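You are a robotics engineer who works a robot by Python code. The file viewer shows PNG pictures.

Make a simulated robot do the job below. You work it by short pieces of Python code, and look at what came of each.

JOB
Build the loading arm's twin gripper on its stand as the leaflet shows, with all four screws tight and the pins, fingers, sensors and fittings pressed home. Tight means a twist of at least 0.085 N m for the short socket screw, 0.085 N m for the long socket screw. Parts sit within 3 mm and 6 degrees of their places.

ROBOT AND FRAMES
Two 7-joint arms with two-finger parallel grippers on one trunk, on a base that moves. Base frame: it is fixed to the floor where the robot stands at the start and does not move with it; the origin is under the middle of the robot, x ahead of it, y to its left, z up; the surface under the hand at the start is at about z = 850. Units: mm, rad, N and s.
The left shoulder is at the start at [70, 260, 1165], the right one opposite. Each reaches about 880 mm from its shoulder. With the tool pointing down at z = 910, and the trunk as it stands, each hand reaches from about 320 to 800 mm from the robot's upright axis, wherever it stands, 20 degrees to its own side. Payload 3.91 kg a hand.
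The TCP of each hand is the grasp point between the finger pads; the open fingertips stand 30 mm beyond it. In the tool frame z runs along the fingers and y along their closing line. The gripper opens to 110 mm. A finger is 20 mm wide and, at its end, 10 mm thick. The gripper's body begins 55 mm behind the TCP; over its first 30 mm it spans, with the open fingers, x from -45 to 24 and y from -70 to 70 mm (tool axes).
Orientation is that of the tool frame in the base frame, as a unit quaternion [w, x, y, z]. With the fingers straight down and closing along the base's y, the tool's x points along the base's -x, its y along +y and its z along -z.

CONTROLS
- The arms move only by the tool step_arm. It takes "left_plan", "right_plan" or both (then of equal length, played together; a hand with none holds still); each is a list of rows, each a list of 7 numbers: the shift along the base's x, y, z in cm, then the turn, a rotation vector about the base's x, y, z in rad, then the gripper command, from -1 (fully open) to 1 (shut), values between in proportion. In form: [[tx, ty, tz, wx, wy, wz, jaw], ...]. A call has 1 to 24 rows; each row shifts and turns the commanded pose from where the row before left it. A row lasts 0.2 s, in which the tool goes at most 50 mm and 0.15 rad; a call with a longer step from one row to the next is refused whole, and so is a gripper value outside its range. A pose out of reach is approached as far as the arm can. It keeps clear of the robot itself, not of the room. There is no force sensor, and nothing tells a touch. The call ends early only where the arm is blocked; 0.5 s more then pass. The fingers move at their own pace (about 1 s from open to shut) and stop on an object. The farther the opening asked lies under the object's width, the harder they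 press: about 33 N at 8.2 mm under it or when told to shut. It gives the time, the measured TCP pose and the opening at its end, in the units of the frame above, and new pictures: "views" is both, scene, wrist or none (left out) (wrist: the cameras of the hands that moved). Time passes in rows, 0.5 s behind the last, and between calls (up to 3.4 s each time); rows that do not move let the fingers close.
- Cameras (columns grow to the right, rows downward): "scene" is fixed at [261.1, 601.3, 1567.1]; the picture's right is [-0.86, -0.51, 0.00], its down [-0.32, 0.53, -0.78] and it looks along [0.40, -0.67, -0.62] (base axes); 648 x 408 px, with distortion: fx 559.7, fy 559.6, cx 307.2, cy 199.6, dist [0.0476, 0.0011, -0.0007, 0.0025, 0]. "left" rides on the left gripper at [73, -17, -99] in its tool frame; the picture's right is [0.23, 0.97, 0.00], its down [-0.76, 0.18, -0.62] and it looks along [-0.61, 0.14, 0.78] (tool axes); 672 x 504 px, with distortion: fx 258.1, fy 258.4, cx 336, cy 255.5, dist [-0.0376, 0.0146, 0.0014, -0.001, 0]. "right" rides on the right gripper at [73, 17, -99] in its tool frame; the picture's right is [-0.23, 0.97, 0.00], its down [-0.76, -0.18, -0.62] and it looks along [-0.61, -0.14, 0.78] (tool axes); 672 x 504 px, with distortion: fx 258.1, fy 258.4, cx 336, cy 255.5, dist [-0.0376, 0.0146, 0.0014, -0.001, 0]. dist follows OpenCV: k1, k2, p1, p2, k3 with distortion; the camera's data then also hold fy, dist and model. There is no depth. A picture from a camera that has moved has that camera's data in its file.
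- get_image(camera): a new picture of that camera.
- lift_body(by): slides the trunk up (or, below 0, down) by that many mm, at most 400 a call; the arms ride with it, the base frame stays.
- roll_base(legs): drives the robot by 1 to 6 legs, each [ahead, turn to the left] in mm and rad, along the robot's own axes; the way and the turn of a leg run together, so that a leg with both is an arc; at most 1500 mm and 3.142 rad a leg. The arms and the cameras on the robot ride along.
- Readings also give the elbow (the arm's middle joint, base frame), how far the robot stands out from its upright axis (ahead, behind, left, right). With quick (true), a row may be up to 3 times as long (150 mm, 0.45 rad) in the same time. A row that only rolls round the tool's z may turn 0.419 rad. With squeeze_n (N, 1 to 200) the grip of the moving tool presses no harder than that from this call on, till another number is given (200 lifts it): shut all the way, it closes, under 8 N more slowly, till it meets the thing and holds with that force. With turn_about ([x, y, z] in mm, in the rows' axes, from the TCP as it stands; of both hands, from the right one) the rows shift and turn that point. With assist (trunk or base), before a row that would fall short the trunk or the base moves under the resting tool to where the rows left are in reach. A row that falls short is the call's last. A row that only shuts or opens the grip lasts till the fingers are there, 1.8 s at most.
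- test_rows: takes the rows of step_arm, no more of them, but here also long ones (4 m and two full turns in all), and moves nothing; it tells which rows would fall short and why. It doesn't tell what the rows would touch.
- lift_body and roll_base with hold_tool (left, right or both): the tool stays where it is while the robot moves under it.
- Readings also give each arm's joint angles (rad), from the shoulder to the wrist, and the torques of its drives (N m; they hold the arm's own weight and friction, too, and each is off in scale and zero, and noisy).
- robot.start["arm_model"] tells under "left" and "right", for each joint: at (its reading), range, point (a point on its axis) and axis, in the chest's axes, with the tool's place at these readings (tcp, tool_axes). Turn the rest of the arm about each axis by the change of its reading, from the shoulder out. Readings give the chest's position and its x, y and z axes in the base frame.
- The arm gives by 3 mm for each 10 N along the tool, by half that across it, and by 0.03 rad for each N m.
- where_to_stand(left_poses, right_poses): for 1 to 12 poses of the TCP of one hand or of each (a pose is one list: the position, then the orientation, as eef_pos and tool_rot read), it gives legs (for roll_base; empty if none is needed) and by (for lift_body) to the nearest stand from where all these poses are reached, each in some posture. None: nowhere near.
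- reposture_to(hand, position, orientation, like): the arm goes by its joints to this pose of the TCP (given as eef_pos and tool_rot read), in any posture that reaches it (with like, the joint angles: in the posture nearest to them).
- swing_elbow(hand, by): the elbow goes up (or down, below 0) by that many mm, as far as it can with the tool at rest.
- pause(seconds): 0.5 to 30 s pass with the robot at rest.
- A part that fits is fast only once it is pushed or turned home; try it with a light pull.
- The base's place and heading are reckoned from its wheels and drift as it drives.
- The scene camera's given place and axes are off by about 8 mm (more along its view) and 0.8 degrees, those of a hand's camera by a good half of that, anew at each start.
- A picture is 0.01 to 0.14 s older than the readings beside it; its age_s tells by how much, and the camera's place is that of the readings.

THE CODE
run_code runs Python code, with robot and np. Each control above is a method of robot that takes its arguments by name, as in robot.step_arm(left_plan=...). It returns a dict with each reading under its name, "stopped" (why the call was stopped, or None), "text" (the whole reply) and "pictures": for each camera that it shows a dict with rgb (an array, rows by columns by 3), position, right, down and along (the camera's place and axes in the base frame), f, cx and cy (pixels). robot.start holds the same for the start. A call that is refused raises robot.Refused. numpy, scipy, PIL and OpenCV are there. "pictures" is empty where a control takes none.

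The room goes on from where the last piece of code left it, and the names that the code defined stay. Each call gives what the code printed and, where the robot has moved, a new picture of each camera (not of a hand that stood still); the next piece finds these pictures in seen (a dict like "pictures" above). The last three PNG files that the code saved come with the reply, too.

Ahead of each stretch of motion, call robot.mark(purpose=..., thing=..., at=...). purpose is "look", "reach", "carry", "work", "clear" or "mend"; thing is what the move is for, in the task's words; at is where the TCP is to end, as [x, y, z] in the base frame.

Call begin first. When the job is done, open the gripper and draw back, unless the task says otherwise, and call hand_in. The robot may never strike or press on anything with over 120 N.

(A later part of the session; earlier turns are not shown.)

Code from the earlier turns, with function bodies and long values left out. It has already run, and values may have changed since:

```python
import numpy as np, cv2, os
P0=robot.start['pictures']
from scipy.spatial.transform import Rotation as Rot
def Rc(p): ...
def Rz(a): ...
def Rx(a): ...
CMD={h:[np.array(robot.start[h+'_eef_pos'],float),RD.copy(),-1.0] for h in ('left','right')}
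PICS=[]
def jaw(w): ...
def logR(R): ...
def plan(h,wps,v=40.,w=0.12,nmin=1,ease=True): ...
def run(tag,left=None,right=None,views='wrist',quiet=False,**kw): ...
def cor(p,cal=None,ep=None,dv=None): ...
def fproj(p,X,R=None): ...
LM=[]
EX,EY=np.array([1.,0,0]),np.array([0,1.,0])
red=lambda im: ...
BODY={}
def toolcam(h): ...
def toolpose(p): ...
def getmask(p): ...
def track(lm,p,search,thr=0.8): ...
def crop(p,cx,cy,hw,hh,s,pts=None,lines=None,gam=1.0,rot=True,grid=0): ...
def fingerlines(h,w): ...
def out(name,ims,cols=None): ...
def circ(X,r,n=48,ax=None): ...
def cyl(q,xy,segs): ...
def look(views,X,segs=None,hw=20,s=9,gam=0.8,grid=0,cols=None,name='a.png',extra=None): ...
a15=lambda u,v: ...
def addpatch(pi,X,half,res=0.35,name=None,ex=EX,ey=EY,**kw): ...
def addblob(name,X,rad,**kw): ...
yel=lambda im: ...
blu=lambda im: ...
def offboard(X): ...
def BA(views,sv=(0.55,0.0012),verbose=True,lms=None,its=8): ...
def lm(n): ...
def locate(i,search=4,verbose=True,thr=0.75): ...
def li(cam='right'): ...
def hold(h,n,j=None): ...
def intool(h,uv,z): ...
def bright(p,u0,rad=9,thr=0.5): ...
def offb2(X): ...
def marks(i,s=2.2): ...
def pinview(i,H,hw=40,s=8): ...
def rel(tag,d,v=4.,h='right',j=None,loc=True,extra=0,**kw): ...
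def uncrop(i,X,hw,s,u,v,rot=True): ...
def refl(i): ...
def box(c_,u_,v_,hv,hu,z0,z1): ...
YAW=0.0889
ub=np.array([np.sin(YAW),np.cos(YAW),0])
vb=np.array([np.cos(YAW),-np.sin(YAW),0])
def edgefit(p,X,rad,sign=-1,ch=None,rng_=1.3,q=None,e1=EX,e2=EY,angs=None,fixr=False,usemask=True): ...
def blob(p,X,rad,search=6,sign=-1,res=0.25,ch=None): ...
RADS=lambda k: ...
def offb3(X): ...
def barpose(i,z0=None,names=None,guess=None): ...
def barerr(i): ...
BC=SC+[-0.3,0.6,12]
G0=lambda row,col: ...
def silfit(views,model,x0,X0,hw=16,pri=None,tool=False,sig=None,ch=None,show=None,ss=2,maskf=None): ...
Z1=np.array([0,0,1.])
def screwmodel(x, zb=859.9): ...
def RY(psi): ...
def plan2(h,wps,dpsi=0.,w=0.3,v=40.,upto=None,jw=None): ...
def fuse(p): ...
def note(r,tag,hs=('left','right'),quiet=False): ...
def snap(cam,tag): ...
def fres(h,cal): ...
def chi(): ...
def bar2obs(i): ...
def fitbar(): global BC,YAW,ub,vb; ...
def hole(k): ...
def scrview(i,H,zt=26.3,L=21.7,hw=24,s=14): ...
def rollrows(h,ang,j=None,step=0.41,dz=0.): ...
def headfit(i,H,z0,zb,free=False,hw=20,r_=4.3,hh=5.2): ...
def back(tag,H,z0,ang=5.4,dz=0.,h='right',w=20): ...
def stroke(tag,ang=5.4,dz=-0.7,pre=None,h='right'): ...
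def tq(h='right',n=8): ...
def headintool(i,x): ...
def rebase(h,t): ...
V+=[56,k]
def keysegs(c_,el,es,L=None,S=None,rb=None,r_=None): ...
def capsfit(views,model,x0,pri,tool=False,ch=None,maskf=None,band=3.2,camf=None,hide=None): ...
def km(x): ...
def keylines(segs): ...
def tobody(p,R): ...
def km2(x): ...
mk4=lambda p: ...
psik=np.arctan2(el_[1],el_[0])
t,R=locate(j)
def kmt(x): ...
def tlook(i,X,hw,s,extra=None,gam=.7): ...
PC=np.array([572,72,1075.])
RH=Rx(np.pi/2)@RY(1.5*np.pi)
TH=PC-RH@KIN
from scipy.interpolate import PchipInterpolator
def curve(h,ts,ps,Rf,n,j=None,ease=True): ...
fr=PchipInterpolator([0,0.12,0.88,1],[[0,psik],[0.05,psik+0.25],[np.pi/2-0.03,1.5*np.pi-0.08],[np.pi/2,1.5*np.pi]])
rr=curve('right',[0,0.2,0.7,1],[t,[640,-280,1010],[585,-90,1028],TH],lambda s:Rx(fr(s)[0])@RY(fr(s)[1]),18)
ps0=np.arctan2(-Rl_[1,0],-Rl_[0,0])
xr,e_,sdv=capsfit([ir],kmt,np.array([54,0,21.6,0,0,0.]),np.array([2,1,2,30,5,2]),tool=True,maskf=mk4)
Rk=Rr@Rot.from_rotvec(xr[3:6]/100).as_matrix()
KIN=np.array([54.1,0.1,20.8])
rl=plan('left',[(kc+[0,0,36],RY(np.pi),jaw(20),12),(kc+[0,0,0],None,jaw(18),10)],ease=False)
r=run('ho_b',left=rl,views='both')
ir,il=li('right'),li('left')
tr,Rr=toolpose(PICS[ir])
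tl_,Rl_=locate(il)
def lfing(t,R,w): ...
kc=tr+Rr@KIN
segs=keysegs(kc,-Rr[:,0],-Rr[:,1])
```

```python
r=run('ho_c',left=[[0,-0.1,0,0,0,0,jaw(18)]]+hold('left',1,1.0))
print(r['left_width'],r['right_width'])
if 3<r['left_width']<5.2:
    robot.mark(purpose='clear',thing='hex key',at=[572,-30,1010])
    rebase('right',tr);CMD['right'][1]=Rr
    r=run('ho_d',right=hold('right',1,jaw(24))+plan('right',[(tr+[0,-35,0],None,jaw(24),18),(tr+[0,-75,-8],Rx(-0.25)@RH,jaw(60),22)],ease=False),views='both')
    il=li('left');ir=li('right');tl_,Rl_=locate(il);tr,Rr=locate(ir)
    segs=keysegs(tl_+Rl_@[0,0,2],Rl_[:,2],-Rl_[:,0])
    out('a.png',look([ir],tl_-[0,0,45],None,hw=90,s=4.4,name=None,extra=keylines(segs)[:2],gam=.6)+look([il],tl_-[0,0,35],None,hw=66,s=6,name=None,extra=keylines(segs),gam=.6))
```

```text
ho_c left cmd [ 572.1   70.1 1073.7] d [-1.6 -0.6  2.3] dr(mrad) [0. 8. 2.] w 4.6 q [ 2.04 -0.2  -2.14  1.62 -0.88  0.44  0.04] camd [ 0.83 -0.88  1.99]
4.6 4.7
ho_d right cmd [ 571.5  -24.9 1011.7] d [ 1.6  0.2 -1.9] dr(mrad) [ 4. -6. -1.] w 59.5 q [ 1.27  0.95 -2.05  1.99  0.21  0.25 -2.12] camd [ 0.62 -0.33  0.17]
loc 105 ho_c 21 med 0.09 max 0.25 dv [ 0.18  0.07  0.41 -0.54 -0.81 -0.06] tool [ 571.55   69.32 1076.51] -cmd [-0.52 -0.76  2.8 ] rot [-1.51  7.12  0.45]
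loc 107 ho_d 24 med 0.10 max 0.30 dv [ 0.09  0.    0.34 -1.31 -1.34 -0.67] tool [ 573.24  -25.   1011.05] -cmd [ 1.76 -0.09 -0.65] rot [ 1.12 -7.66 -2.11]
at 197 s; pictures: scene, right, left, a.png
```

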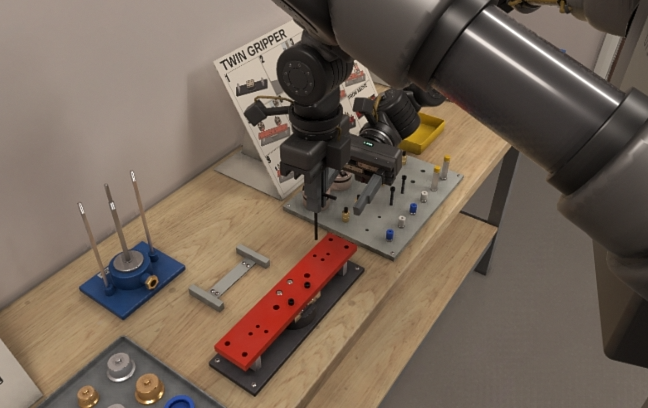

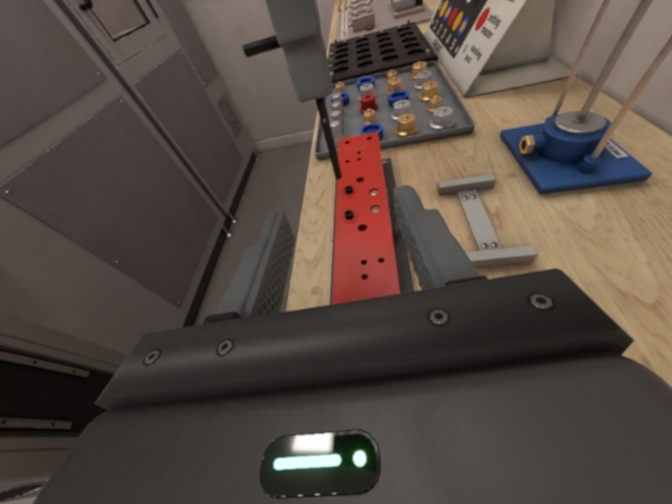

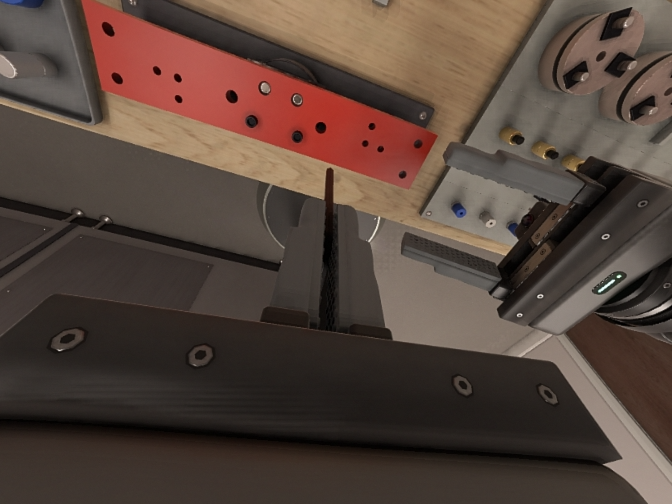

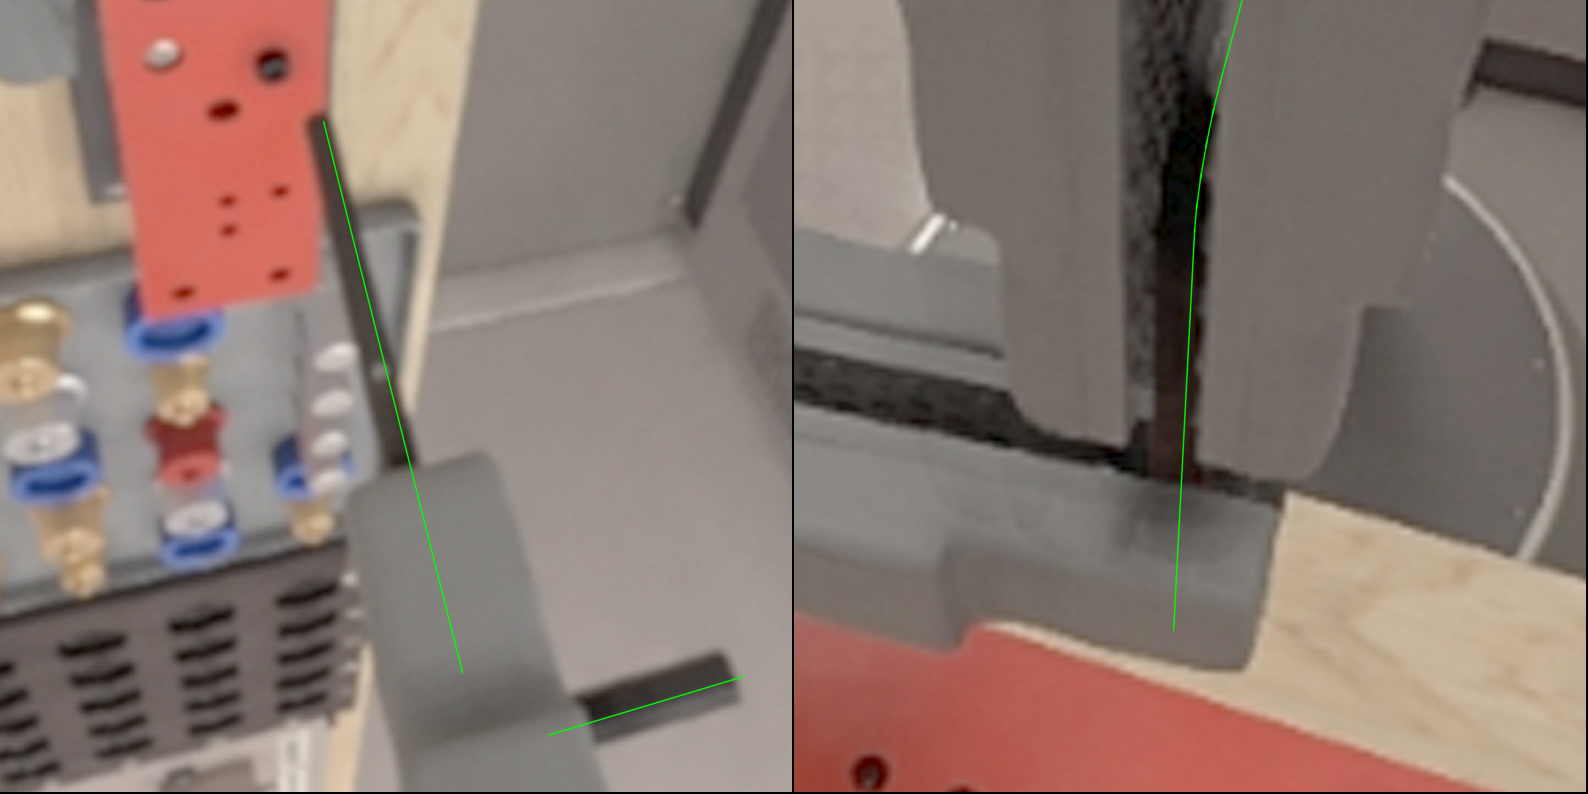

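```python
snap('left','ho_d');il=li('left');tl_,Rl_=locate(il);V+=[101,il,ir]
for l in LM:
    if l['kind']=='wood':
        pass
for kk in (101,il,ir): bar2obs(kk)
BA(V,sv=(.45,.001),verbose=[101,il,ir]);fitbar();tl_,Rl_=toolpose(PICS[il])
def kml(x):
    R=Rot.from_rotvec(x[3:6]/100).as_matrix();return keysegs(x[:3],R@Z1,R@-EX,r_=x[6])
def inleft(i,tl_,Rl_):
    q=cor(PICS[i]);R=Rl_.T@Rc(q);q['position']=Rl_.T@(q['position']-tl_);q['right'],q['down'],q['along']=R.T;return q
def maskkey(tl_,Rl_):
    def mf(p):
        i=[k for k,q in enumerate(PICS) if q is p][0];q=inleft(i,tl_,Rl_);m=np.zeros(p['rgb'].shape[:2],np.uint8)
        u=fproj(q,np.array([(x,y,z) for x in(-11,11) for y in(-14,14) for z in(-30,29)],float))[0];cv2.fillConvexPoly(m,cv2.convexHull(u.astype(np.int32)),1)
        return (m==0)&(BODY[p['cam']]==0)
    return mf
xl,e_,sdv=capsfit([il,ir],kml,np.array([0,0,2.5,0,0,0,2.4]),np.array([2,.3,2,.5,2,2,.3]),camf=lambda i:inleft(i,tl_,Rl_),maskf=maskkey(tl_,Rl_),ch=red);print(xl,e_,sdv)
KT=kml(xl)[0][0];print('tip in left tool',KT)
segs=[(tl_+Rl_@a_,tl_+Rl_@b_,r_) for a_,b_,r_ in kml(xl)];tip=tl_+Rl_@KT
ims=look([ir,il],tip,None,hw=20,s=12,name=None,extra=keylines(segs)[:1]+[circ(tip,2.3)],gam=.6)
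SA={'kL':np.array([573.6,143.1,912.9]),'kR':np.array([569.75,101.15,912.9])}
for n in SA:
    md=lambda x:[(np.r_[x[:2],BC[2]],np.r_[x[:2],x[2]],x[3])]
    x,e_=silfit([101,il,ir,95],md,np.r_[SA[n],4.25],SA[n]-[0,0,2],hw=16,pri=np.array([1,1,1,.3]),ch=red);print(n,x,e_)
    SA[n]=x[:3].copy()
    ims+=look([il],SA[n],None,hw=10,s=24,name=None,extra=[circ(SA[n],4.25)],gam=.45)+look([101],SA[n],None,hw=10,s=24,name=None,gam=.45)
out('a.png',ims,2)
```

```text
loc 108 ho_d 27 med 0.09 max 0.67 dv [ 0.22  0.09  0.43 -0.76 -0.64 -0.09] tool [ 571.66   69.69 1076.36] -cmd [-0.4  -0.39  2.65] rot [-1.93  7.39  0.45]
left [ 4.36 -2.38 11.88 -4.26  4.74  0.26] sd [0.15 0.16 0.23 0.68 0.58 0.54]
right [-2.48  2.01  1.16  3.22 -1.74  1.48] sd [0.09 0.12 0.17 0.39 0.35 0.38]
scene [-3.42  7.69 -9.81 -7.9  -3.9  10.75] sd [0.91 0.89 0.58 0.86 0.9  0.66]
{0: array([-0.24,  2.64,  4.66])} {'bar': 877.89, 'body': 896.6, 'wood': 849.89, 'fit': 881.77, 'fl': 895.98, 'bar2': 907.78}
101 left ho_a 22 med 0.08 max 0.22 [ 0.03  0.07 -0.09 -0.02  0.54 -0.43]
108 left ho_d 27 med 0.06 max 0.62 [ 0.18 -0.02  0.34 -0.32 -0.48  0.04]
107 right ho_d 24 med 0.08 max 0.22 [ 0.17 -0.05  0.25 -1.07 -0.93 -0.27]
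bar [585.29 121.48 907.78] 0.08850229961194203 scale 0.9992718947051455 max 0.04 12
[ 1.32  0.32  2.54  0.46 -0.43  3.4   2.6 ] 1.1 [0.04 0.06 0.02 0.09 0.07 0.67 0.01]
tip in left tool [ 0.93 -0.1  94.05]
code47:27: RuntimeWarning: Mean of empty slice.
  al=alpha(y,d)[0][w];yy,xx=np.nonzero(w);A=np.c_[al,(1-al),(1-al)*(xx-xx.mean()),(1-al)*(yy-yy.mean())];b_=d[2][w]
numpy/_core/_methods.py:144: RuntimeWarning: invalid value encountered in scalar divide
  ret = ret.dtype.type(ret / rcount)
kL [573.59 143.08 912.88   4.81] 0.71
kR [569.85 101.35 912.87   4.73] 0.63
at 197 s; pictures: a.png
```

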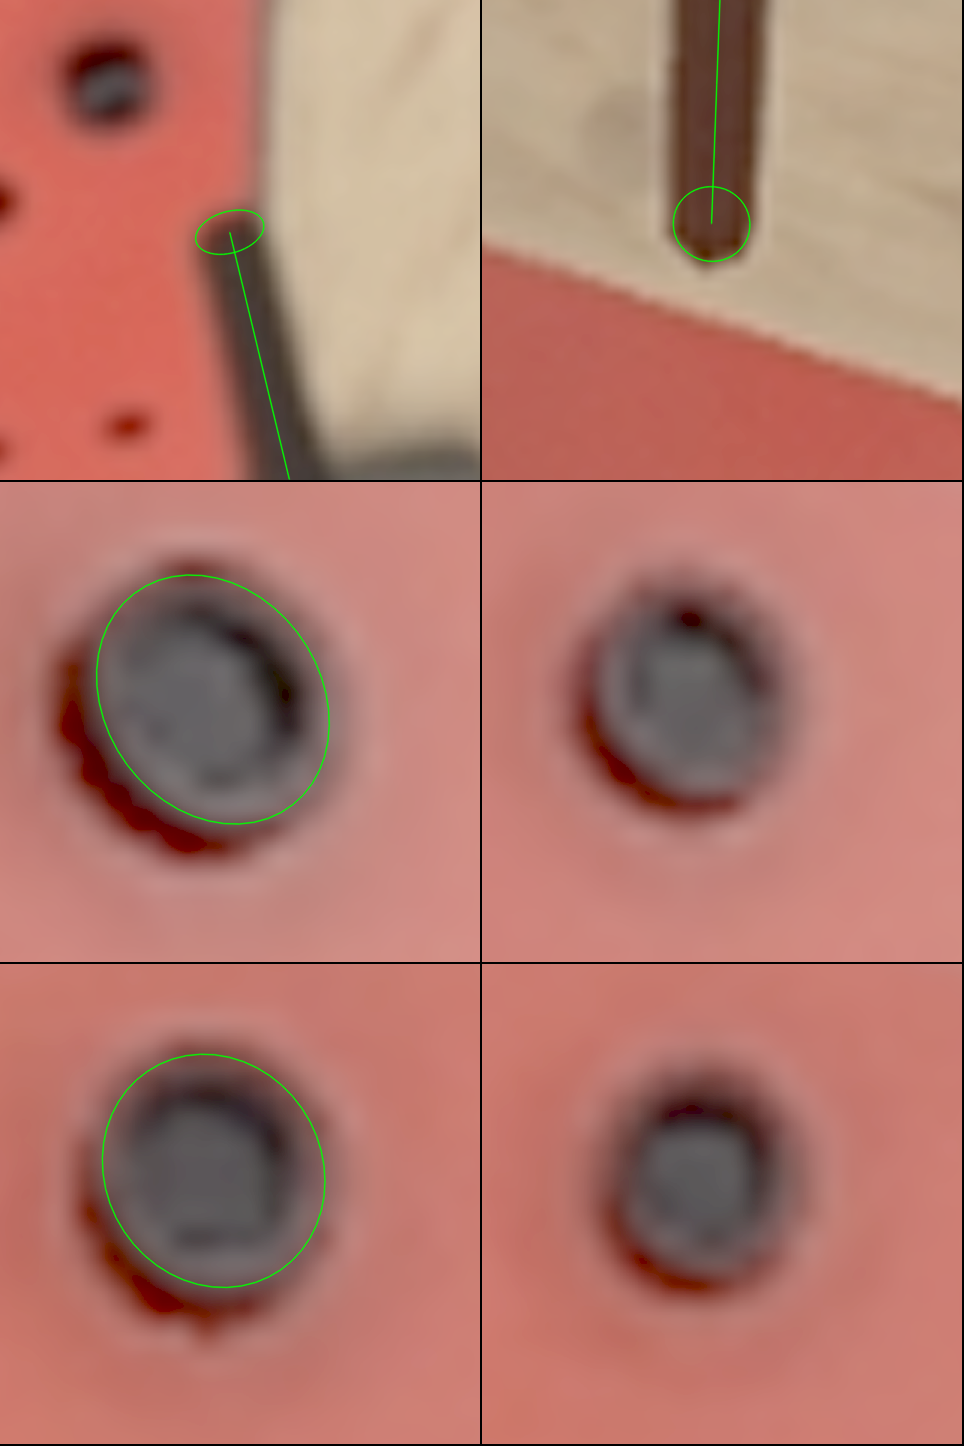

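```python
def keytip(i):
    t,R=toolpose(PICS[i]);return t+R@KT
rebase('left',tl_);CMD['left'][1]=Rl_
Rl=RY(np.pi);A_=SA['kR'];tg=A_-Rl@KT
robot.mark(purpose='carry',thing='hex key',at=(tg-[0,0,3]).tolist())
rows=plan('left',[(tg+[0,-3,28],Rl,None,18),(tg+[0,0,10],None,None,10),(tg+[0,0,4],None,None,4)])
print(robot.test_rows(left_plan=rows)['text'])
r=run('kR_a',left=rows);il=li('left');tl_,Rl_=locate(il);print(keytip(il)-A_)
def keyview(A_,il,right=True,gam=.5):
    tip=keytip(il);t,R=toolpose(PICS[il]);ex=[circ(tip,2.5),circ(A_,4.5)];ims=look([il],A_,None,hw=14,s=16,name=None,extra=ex,gam=gam)+look([il],A_,None,hw=14,s=16,name=None,gam=gam)
    if right:
        snap('right','side');ir=li('right');locate(ir,verbose=False);ims+=look([ir],A_,None,hw=14,s=16,name=None,extra=ex,gam=gam)
    return ims
out('a.png',keyview(A_,il))
```

```text
every row is in reach
kR_a left cmd [ 568.9  101.2 1010.9] d [ 0.2 -0.3 -0.3] dr(mrad) [-2. -4.  4.] w 4.4 q [ 1.89 -0.14 -2.18  1.65 -0.9   0.26 -0.01] camd [-0.52  1.15 -1.32]
loc 109 kR_a 20 med 0.08 max 0.52 dv [ 0.12  0.21 -0.03  0.12  0.08 -1.96] tool [ 569.06  101.74 1009.96] -cmd [ 0.15  0.49 -0.96] rot [-2.94 -3.97  0.91]
[0.52 0.21 3.05]
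at 199 s; pictures: scene, left, a.png
```

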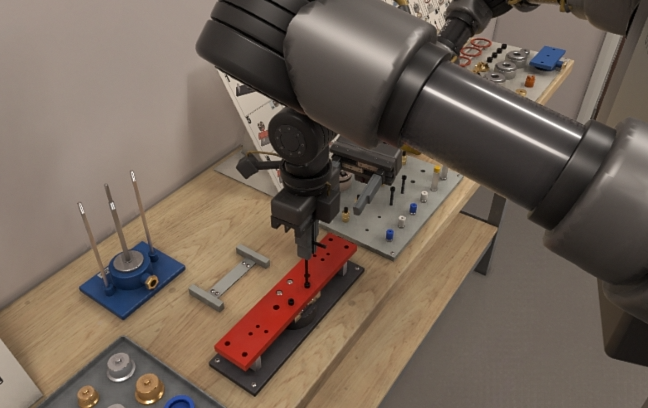

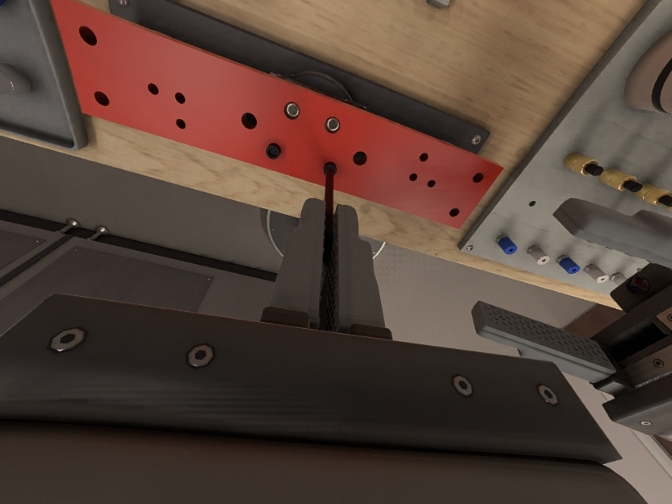

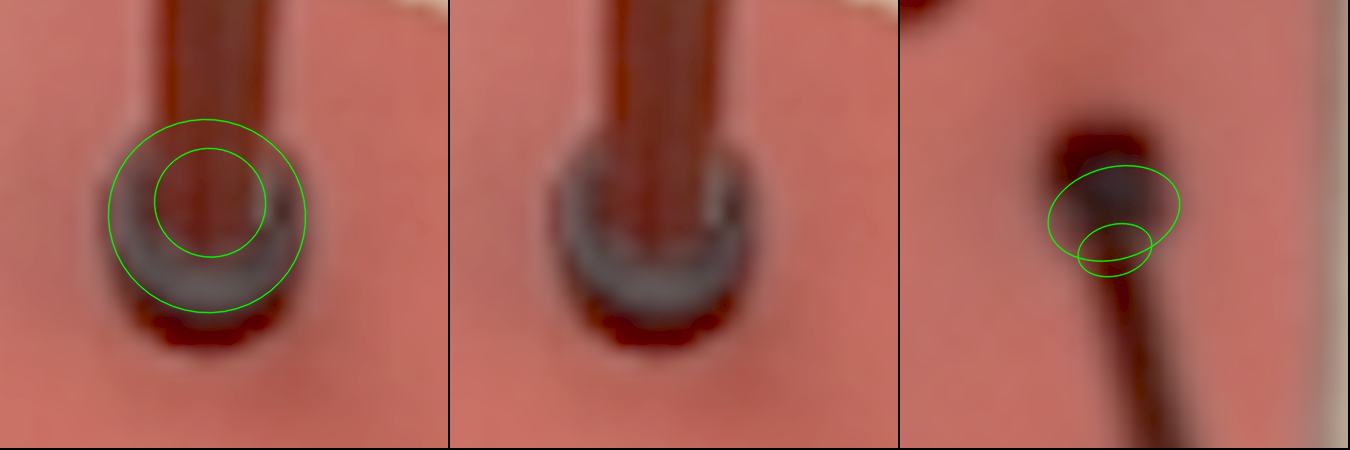

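```python
base=tq('left',6);TB=base.mean(0)
robot.mark(purpose='work',thing='short socket screw',at=(tg-[0,0,3]).tolist())
p0=CMD['left'][0].copy()
r=run('kR_b',left=plan('left',[(p0+[-0.5,-0.2,-1],None,None,1.2),(p0+[-0.5,-0.2,-6],None,None,1.7)],ease=False));il=li('left');locate(il);print(keytip(il)-A_,np.array(r['left_joint torques'])-TB)
out('a.png',keyview(A_,il))
```

```text
torque mean [24.175, 2.515, 5.885, -1.898, -0.215, 0.002, -0.023] sd [0.184, 0.125, 0.212, 0.213, 0.024, 0.017, 0.034] w 4.4
kR_b left cmd [ 568.4  101.  1004.9] d [-1.4 -0.3  2.4] dr(mrad) [ -0. -12.   2.] w 4.4 q [ 1.88 -0.14 -2.19  1.65 -0.89  0.24 -0.01] camd [-0.52  1.25  2.78]
loc 111 kR_b 20 med 0.08 max 0.40 dv [-0.32  0.12 -0.22 -1.21  0.26  0.17] tool [ 567.74  101.39 1006.87] -cmd [-0.67  0.34  1.95] rot [ -2.27 -12.06   1.34]
[-0.04 -0.07 -0.03] [-4.66 -0.53 -1.28  2.14  0.12  0.44  0.02]
at 203 s; pictures: scene, left, a.png
```

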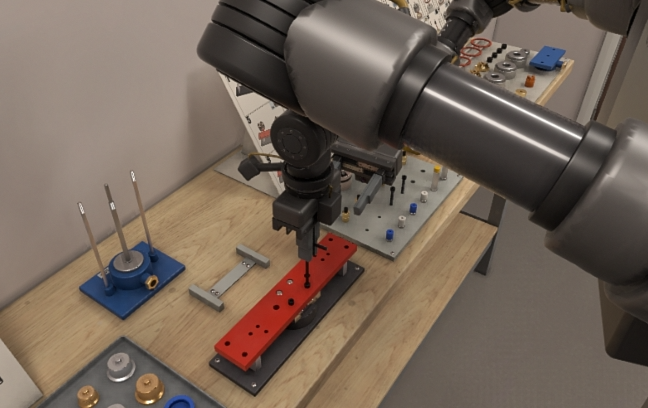

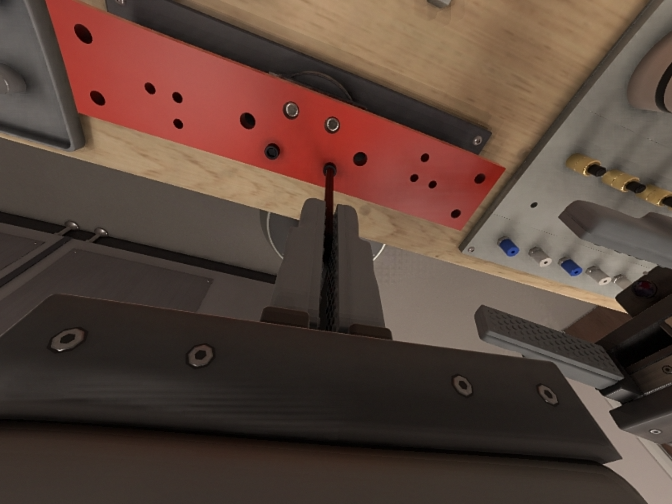

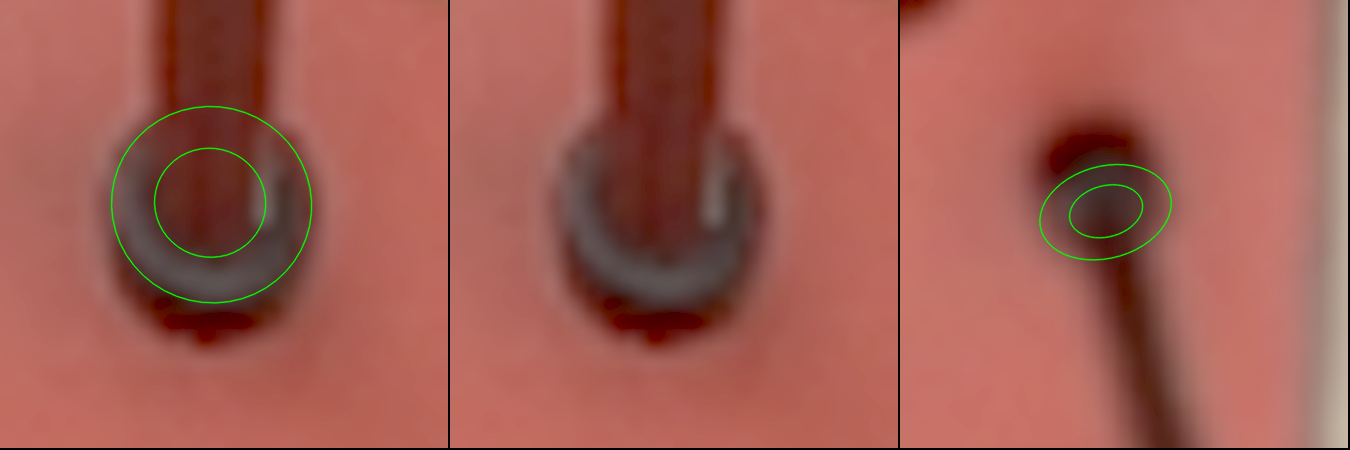

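```python
def keyturn(tag,ang,A_,n=1,dz=0.,nq=0):
    h='left';p,R,j=CMD[h];o=R@KT;rows=[[0.,0.,dz/10/n,0.,0.,-ang/n,1.0]]*n
    r=robot.step_arm(left_plan=rows,turn_about=[float(x) for x in o],views='wrist')
    R2=Rz(-ang)@R;CMD[h]=[p+o-R2@KT+[0,0,dz],R2,1.0];note(r,tag,quiet=True)
    il=li('left');t,Rm=locate(il,verbose=False);T=[r['left_joint torques']]
    for k in range(nq): T.append(robot.pause(seconds=0.5)['left_joint torques'])
    T=np.array(T)-TB;e_=keytip(il)-A_
    print(tag,'tip',e_,'lag %.1f'%(1e3*logR(Rm@R2.T)[2]),'tilt',1e3*Rm[:2,2],'j1 %.1f'%T[:,0].mean(),'twist',-T[:,6],'w',r['left_width'],'j7',r['left_joint angles'][6],'psi %.2f'%np.arctan2(-Rm[1,0],-Rm[0,0]))
    return e_,-T[:,6].mean(),r
for n in range(8):
    e_,tw,r=keyturn('kR_t%d'%n,0.14,A_,n=1)
    if e_[2]<-1.0 or tw>0.12: break
out('a.png',keyview(A_,li('left')))
```

```text
kR_t0 tip [-0.09 -0.05 -0.11] lag 4.0 tilt [16.64 -2.1 ] j1 -4.7 twist [0.05] w 4.4 j7 -0.14 psi 3.01
kR_t1 tip [-0.18 -0.02 -0.24] lag 5.3 tilt [ 6.31 -2.56] j1 -2.3 twist [0.05] w 4.4 j7 -0.276 psi 2.87
kR_t2 tip [-0.31  0.15 -2.14] lag 0.3 tilt [ 7.29 -7.83] j1 -0.9 twist [0.06] w 4.4 j7 -0.438 psi 2.72
at 205 s; pictures: scene, left, a.png
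```

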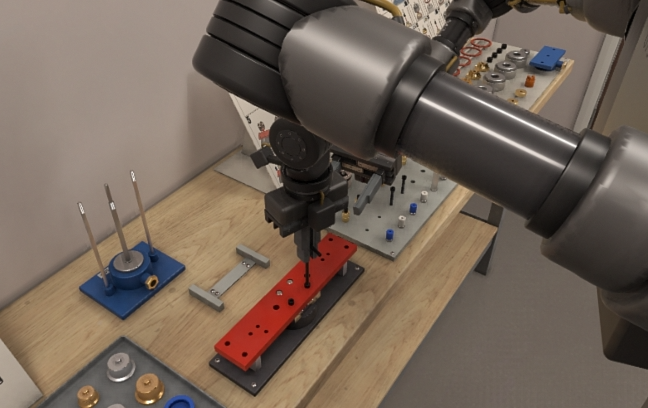

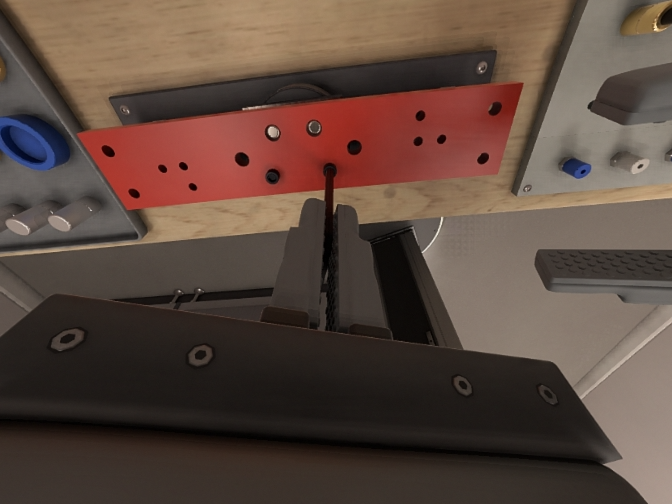

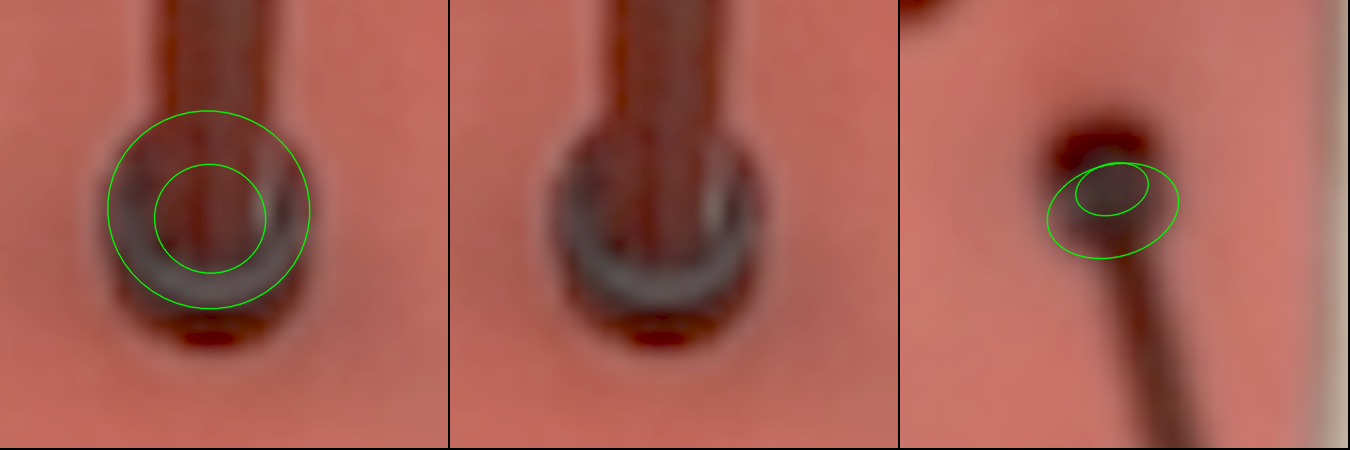

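```python
r=run('kR_c',left=plan('left',[(CMD['left'][0]+[0,0,-2.5],None,None,1.5)],ease=False),quiet=True);il=li('left');locate(il,verbose=False);print(keytip(il)-A_,np.array(r['left_joint torques'])-TB)
for n in range(3,9):
    e_,tw,r=keyturn('kR_t%d'%n,0.1,A_,n=1,nq=1)
    if e_[2]>-1.2 or tw>0.16: break
out('a.png',keyview(A_,li('left')))
```

```text
[-0.26  0.08 -2.81] [-3.21 -1.09 -0.76  0.88 -0.15  0.36 -0.01]
kR_t3 tip [-0.34 -0.03 -2.8 ] lag 4.3 tilt [ 5.77 -5.58] j1 -2.2 twist [-0.01  0.01] w 4.4 j7 -0.527 psi 2.63
kR_t4 tip [-0.33  0.04 -2.84] lag 7.3 tilt [ 6.73 -1.53] j1 -2.7 twist [0.1  0.07] w 4.4 j7 -0.62 psi 2.53
kR_t5 tip [-0.28  0.32 -2.87] lag 3.7 tilt [ 4.76 -5.12] j1 -3.2 twist [0.16 0.11] w 4.5 j7 -0.731 psi 2.43
kR_t6 tip [-0.25  0.37 -2.82] lag 7.5 tilt [ 9.87 -5.33] j1 -4.1 twist [0.24 0.23] w 4.5 j7 -0.819 psi 2.33
at 210 s; pictures: scene, left, a.png
```

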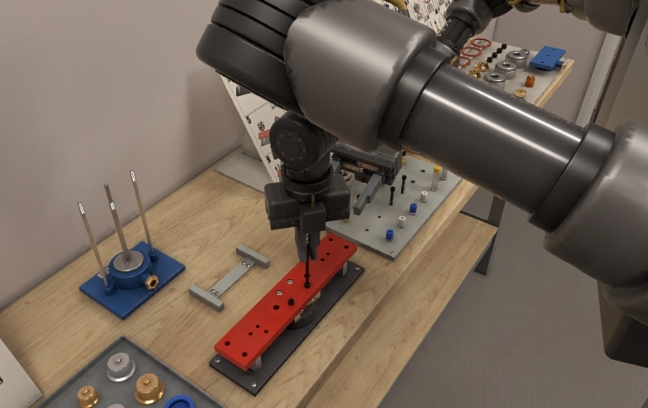

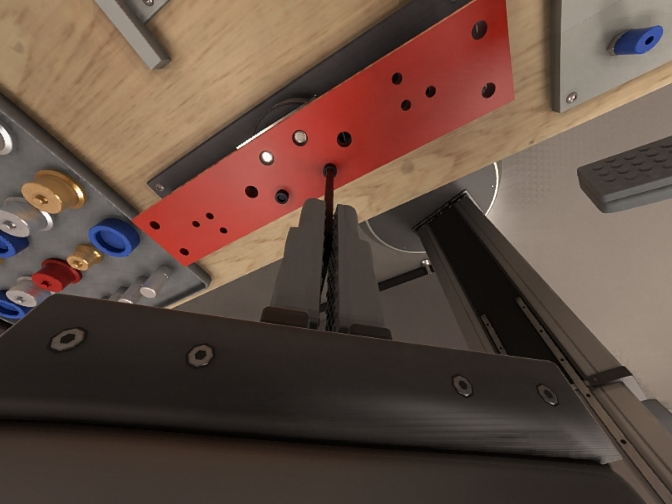

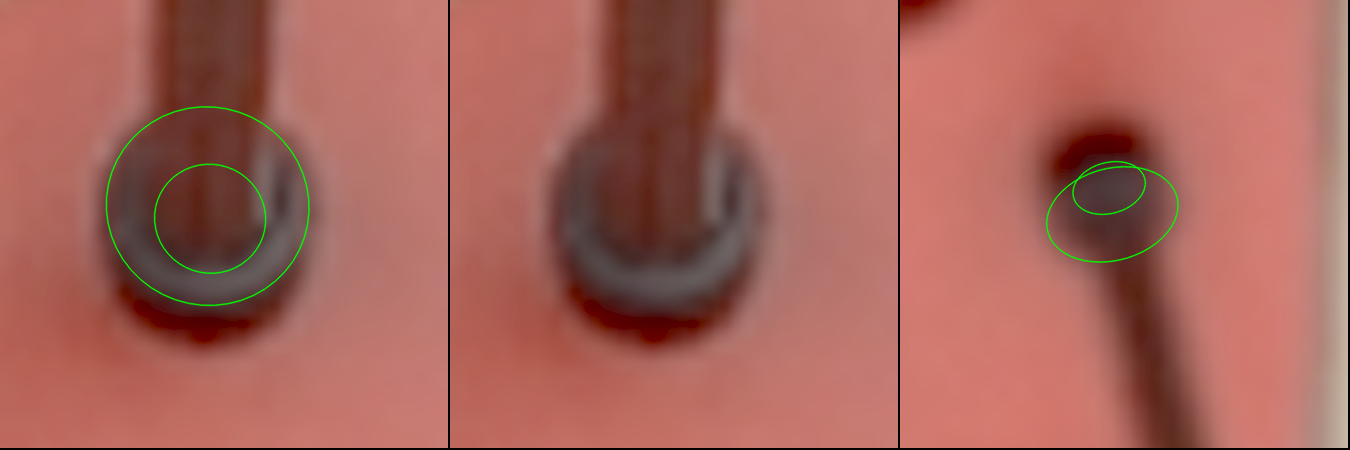

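```python
o=tq('left',5);print('twist',-(o[:,6]-TB[6]))
e_,tw,r=keyturn('kR_u',-0.05,A_,n=1,dz=1.5)
A_=SA['kL'];R0=CMD['left'][1];Rl=Rz(0.3)@R0;tg=A_-Rl@KT;p0=CMD['left'][0].copy()
robot.mark(purpose='carry',thing='hex key',at=(tg-[0,0,3]).tolist())
r=run('kL_a',left=plan('left',[(p0+[0,0,6],None,None,4),(p0+[0,0,13],None,None,8),(tg+[0,-2,11],Rl,None,14),(tg+[0,0,3.5],None,None,4)],ease=False))
il=li('left');tl_,Rl_=locate(il);print(keytip(il)-A_)
out('a.png',keyview(A_,il))
```

```text
torque mean [19.762, 1.442, 4.396, 0.138, -0.088, 0.486, -0.174] sd [0.081, 0.109, 0.224, 0.043, 0.026, 0.041, 0.026] w 4.5
twist [0.17 0.18 0.14 0.11 0.17]
kR_u tip [-0.57  0.31 -2.87] lag 0.4 tilt [ 7.19 -3.2 ] j1 -2.1 twist [-0.06] w 4.5 j7 -0.777 psi 2.37
kL_a left cmd [ 572.7  143.4 1010.4] d [-0.2  1.  -0.8] dr(mrad) [-1. -4. -2.] w 4.4 q [ 1.87 -0.03 -2.16  1.69 -0.94  0.23 -0.56] camd [-0.99  0.19 -0.43]
loc 124 kL_a 21 med 0.05 max 0.92 dv [ 0.11 -0.17 -0.39 -0.13  0.63  0.74] tool [ 572.37  143.85 1009.3 ] -cmd [-0.34  0.44 -1.13] rot [-1.38 -3.14 -2.68]
[-0.05  0.31  2.38]
at 216 s; pictures: scene, left, a.png
```

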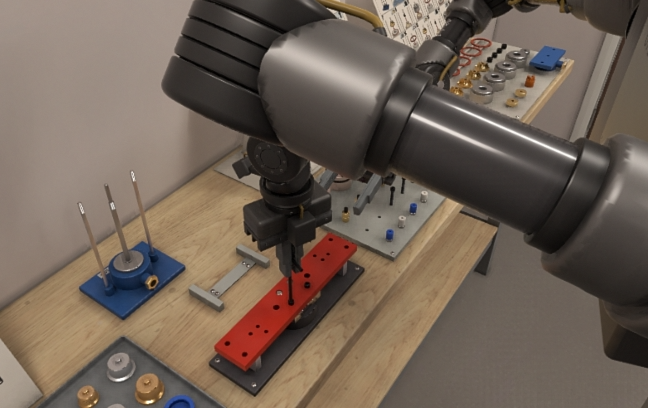

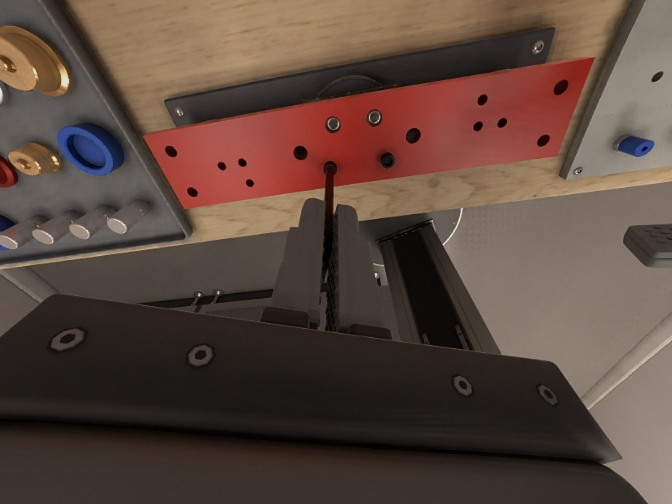

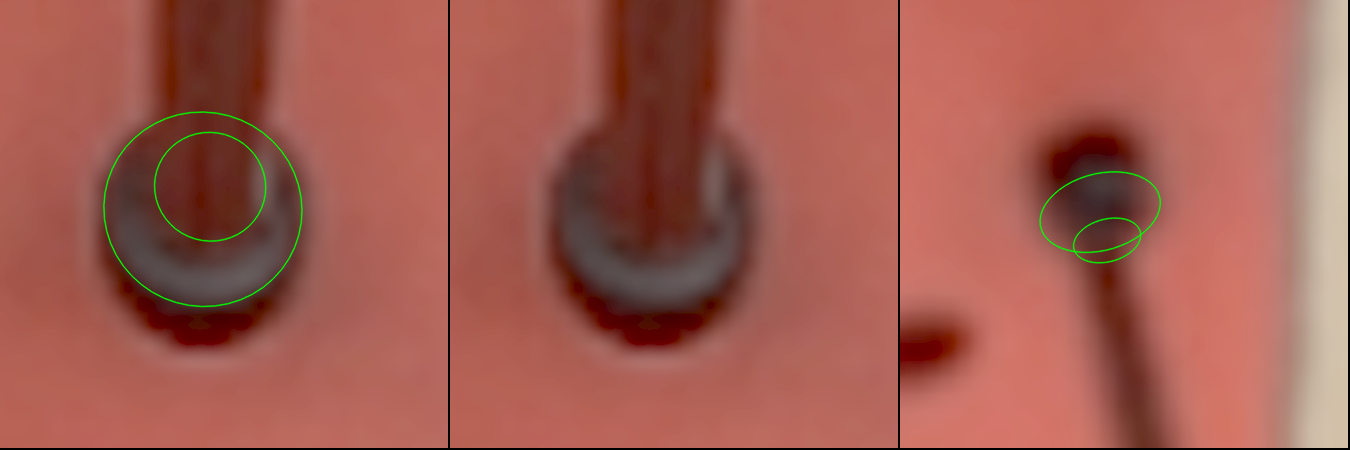

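```python
def seatkey(tag,A_,push=2.6,steps=9):
    il=li('left');e_=keytip(il)-A_;p0=CMD['left'][0].copy()
    r=run(tag+'_b',left=plan('left',[(p0+[-e_[0],-e_[1],-0.5],None,None,1.2),(p0+[-e_[0],-e_[1],-e_[2]-push],None,None,1.7)],ease=False),quiet=True);il=li('left');locate(il,verbose=False);e_=keytip(il)-A_;print('set',e_,np.array(r['left_joint torques'])-TB)
    n=0
    while e_[2]>-1.0 and n<steps:
        e_,tw,r=keyturn(tag+'_s%d'%n,0.145,A_);n+=1
    if e_[2]>-1.0: print('NOT IN');return False
    r=run(tag+'_c',left=plan('left',[(CMD['left'][0]+[0,0,-2.3],None,None,2.5)],ease=False),quiet=True);il=li('left');locate(il,verbose=False);print('seated',keytip(il)-A_,np.array(r['left_joint torques'])-TB);return True
def tighten(tag,A_,goal=0.2,steps=10):
    for n in range(steps):
        e_,tw,r=keyturn(tag+'_t%d'%n,0.1,A_,nq=2)
        if e_[2]>-1.2 or tw>goal: break
    return tw
robot.mark(purpose='work',thing='short socket screw',at=(tg-[0,0,3]).tolist())
if seatkey('kL',A_): tighten('kL',A_,steps=7)
out('a.png',keyview(A_,li('left')))
```

```text
set [-0.65  0.19 -1.97] [-0.02 -1.41  0.65 -0.32  0.26 -0.14 -0.06]
seated [-0.64  0.2  -2.91] [-1.21 -1.44  0.31  0.15  0.33 -0.17 -0.01]
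kL_t0 tip [-0.64  0.23 -2.92] lag 3.1 tilt [ 3.39 -0.41] j1 -0.9 twist [0.06 0.01 0.02] w 4.4 j7 -0.653 psi 2.57
kL_t1 tip [-0.65  0.25 -2.95] lag 4.2 tilt [4.67 2.33] j1 -1.2 twist [0.06 0.01 0.01] w 4.4 j7 -0.735 psi 2.48
kL_t2 tip [-0.56  0.43 -2.96] lag 8.9 tilt [-0.78 -4.03] j1 -1.3 twist [0.16 0.13 0.1 ] w 4.4 j7 -0.834 psi 2.38
kL_t3 tip [-0.2   0.5  -2.93] lag 5.1 tilt [-2.87 -3.73] j1 -1.8 twist [0.22 0.16 0.17] w 4.5 j7 -0.934 psi 2.28
kL_t4 tip [-0.01  0.46 -3.  ] lag 7.0 tilt [-0.48 -6.06] j1 -1.4 twist [0.19 0.21 0.23] w 4.5 j7 -1.033 psi 2.18
at 225 s; pictures: scene, left, a.png
```

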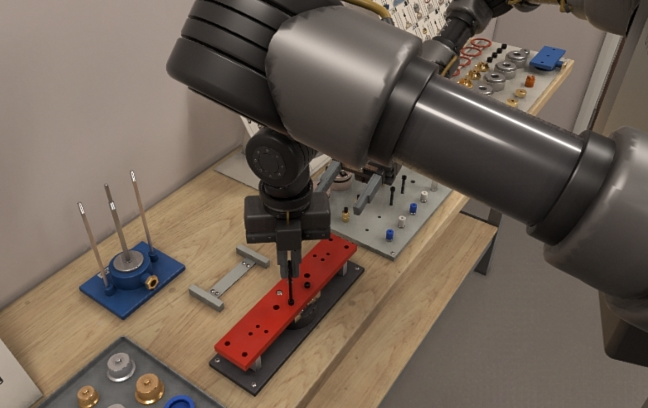

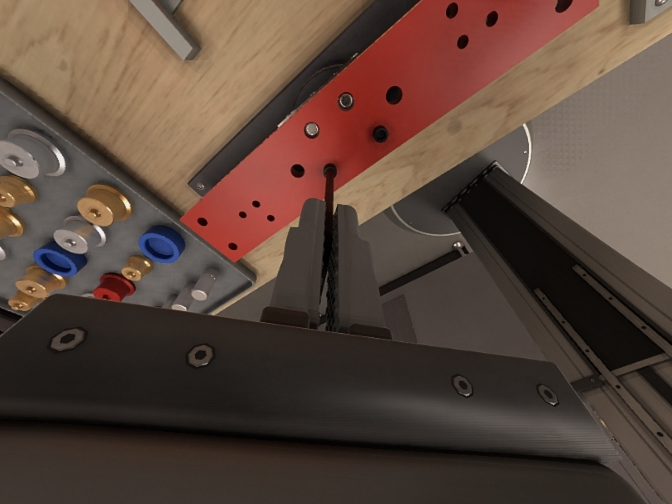

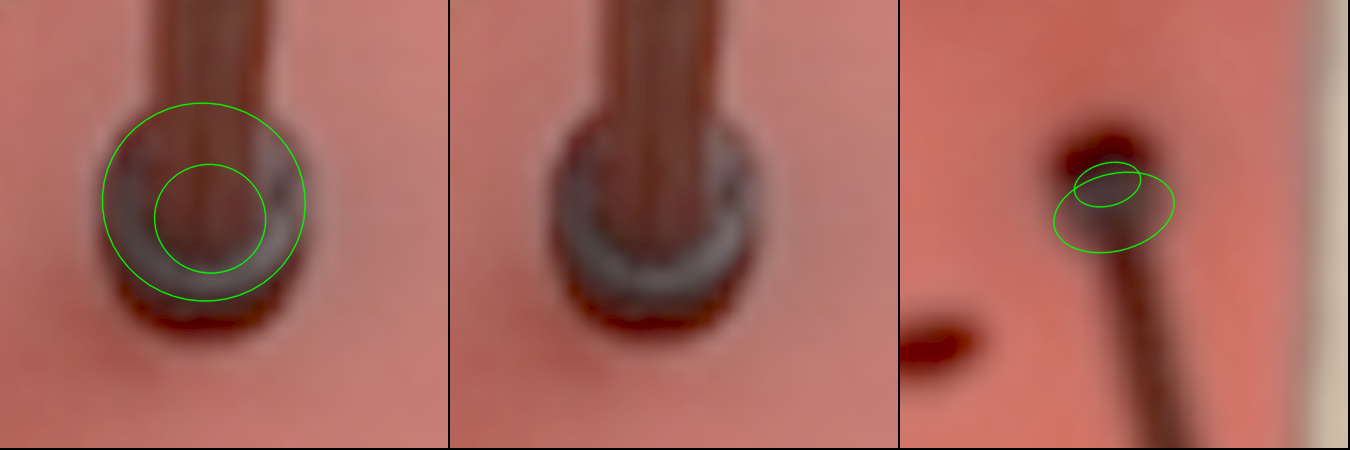

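```python
e_,tw,r=keyturn('kL_u',-0.05,A_,n=1,dz=1.5)
p0=CMD['left'][0].copy()
robot.mark(purpose='clear',thing='hex key',at=[505,425,1120])
r=run('kL_v',left=plan('left',[(p0+[0,0,6],None,None,4),(p0+[0,0,22],None,None,14)],ease=False),views='none',quiet=True)
ir=li('right');tr,Rr=toolpose(PICS[ir]);rebase('right',tr);CMD['right'][1]=Rr
ps0=np.arctan2(-CMD['left'][1][1,0],-CMD['left'][1][0,0]);print(ps0)
rl=curve('left',[0,0.3,1],[CMD['left'][0],[565,200,1085],[505,425,1120]],lambda s:RY(ps0+(5.9-ps0)*s),14)
B2=lm('body2')['X'].copy();B1=lm('body1')['X'].copy();print(B1,B2)
PSB=1.5*np.pi-YAW
fr=PchipInterpolator([0,0.85,1],[[np.pi/2-0.25,1.5*np.pi],[0.03,PSB],[0,PSB]])
robot.mark(purpose='reach',thing='gripper body',at=[float(B2[0]),float(B2[1]),905])
rr=curve('right',[0,0.4,0.75,1],[tr,[615,-110,1020],[B2[0]-3,B2[1]+4,990],[B2[0],B2[1],962]],lambda s:Rx(fr(s)[0])@RY(fr(s)[1]),14,jaw(76))
print(robot.test_rows(left_plan=rl,right_plan=rr)['text'])
r=run('b1a',left=rl,right=rr,quick=True)
i=li();t,R=locate(i);V.append(i);il=li('left');locate(il)
```

```text
kL_u tip [-0.23 -0.01 -2.9 ] lag -1.9 tilt [ 1.12 -1.8 ] j1 -1.0 twist [0.02] w 4.5 j7 -0.991 psi 2.22
2.2215926535897927
left max step 3.18 0.3
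[ 688.52 -134.23  896.61] [ 681.43 -213.91  896.6 ]
right max step 3.6 0.19
every row is in reach
b1a left cmd [ 505.  425. 1120.] d [-0.2  2.  -2.1] dr(mrad) [3. 6. 3.] w 4.4 q [ 2.11  0.73 -2.14  1.97 -1.24  0.29  2.15] camd [ 0.16  3.57 -1.7 ]
b1a right cmd [ 681.4 -213.9  962. ] d [-2.1  1.8  0.5] dr(mrad) [ 1.  1. -3.] w 75.3 q [ 1.75  0.71 -2.2   1.72 -1.04  0.06 -1.85] camd [-1.42  1.3   0.7 ]
loc 135 b1a 8 med 0.12 max 0.30 dv [ 0.43  0.01  0.08 -0.13 -1.03  0.33] tool [ 680.14 -212.32  962.65] -cmd [-1.29  1.59  0.65] rot [ 0.93 -0.11 -2.06]
loc 136 b1a 27 med 0.08 max 0.81 dv [ 0.16 -0.56  0.15 -1.17  0.1   0.66] tool [ 504.96  427.62 1118.08] -cmd [-0.04  2.62 -1.92] rot [3.51 4.89 4.02]
at 230 s; pictures: scene, right, left
```

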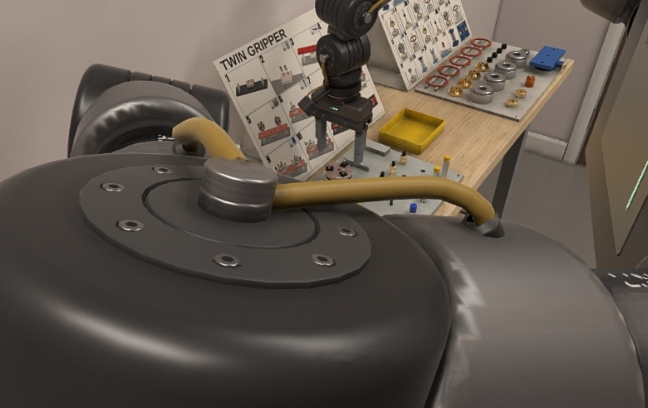

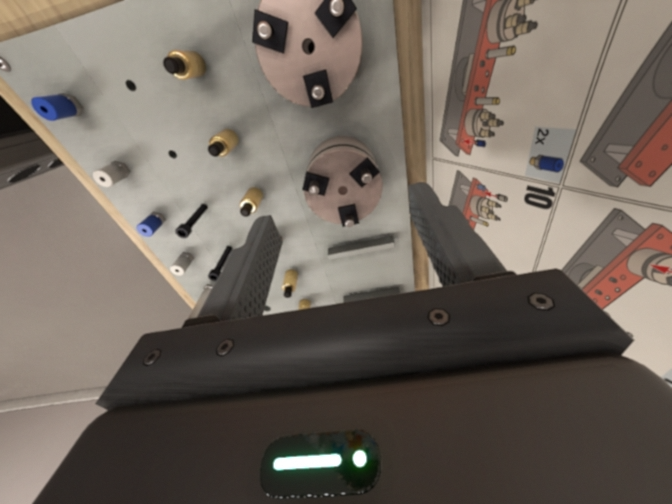

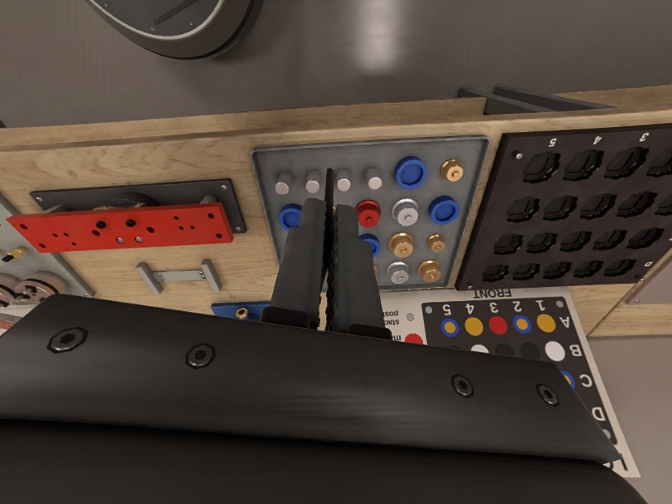

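```python
print(r['left_elbow'],np.linalg.norm(np.array(r['left_elbow'])-P0['scene']['position']))
BA(V,sv=(.45,.001),verbose=False);fitbar();B2=lm('body2')['X'].copy();B1=lm('body1')['X'].copy();print(B1,B2)
def pegs(Bc,a0=0.,rp=18.): return [Bc+rp*(np.cos(a0+k*2*np.pi/3)*-ub+np.sin(a0+k*2*np.pi/3)*vb) for k in range(3)]
def bodylines(Bc,a0=0.):
    o=[circ(Bc,27),circ(Bc-[0,0,36],27),circ(Bc,3)]
    for P in pegs(Bc,a0): o+=[circ(P+[0,0,5],3.5),circ(P+[0,0,14],3.5)]
    return o
ims=look([135],B2,None,hw=55,s=6,name=None,extra=bodylines(B2))+look([47,73,103],B1,None,hw=82,s=4,name=None,extra=bodylines(B1))
out('a.png',ims,2)
```

```text
[320.3, 563.4, 1445.1] 140.80145595838133
bar [585.27 121.48 907.78] 0.088570739193039 scale 0.9993255709342257 max 0.04 12
[ 688.51 -134.29  896.55] [ 681.41 -213.97  896.55]
at 230 s; pictures: a.png
```

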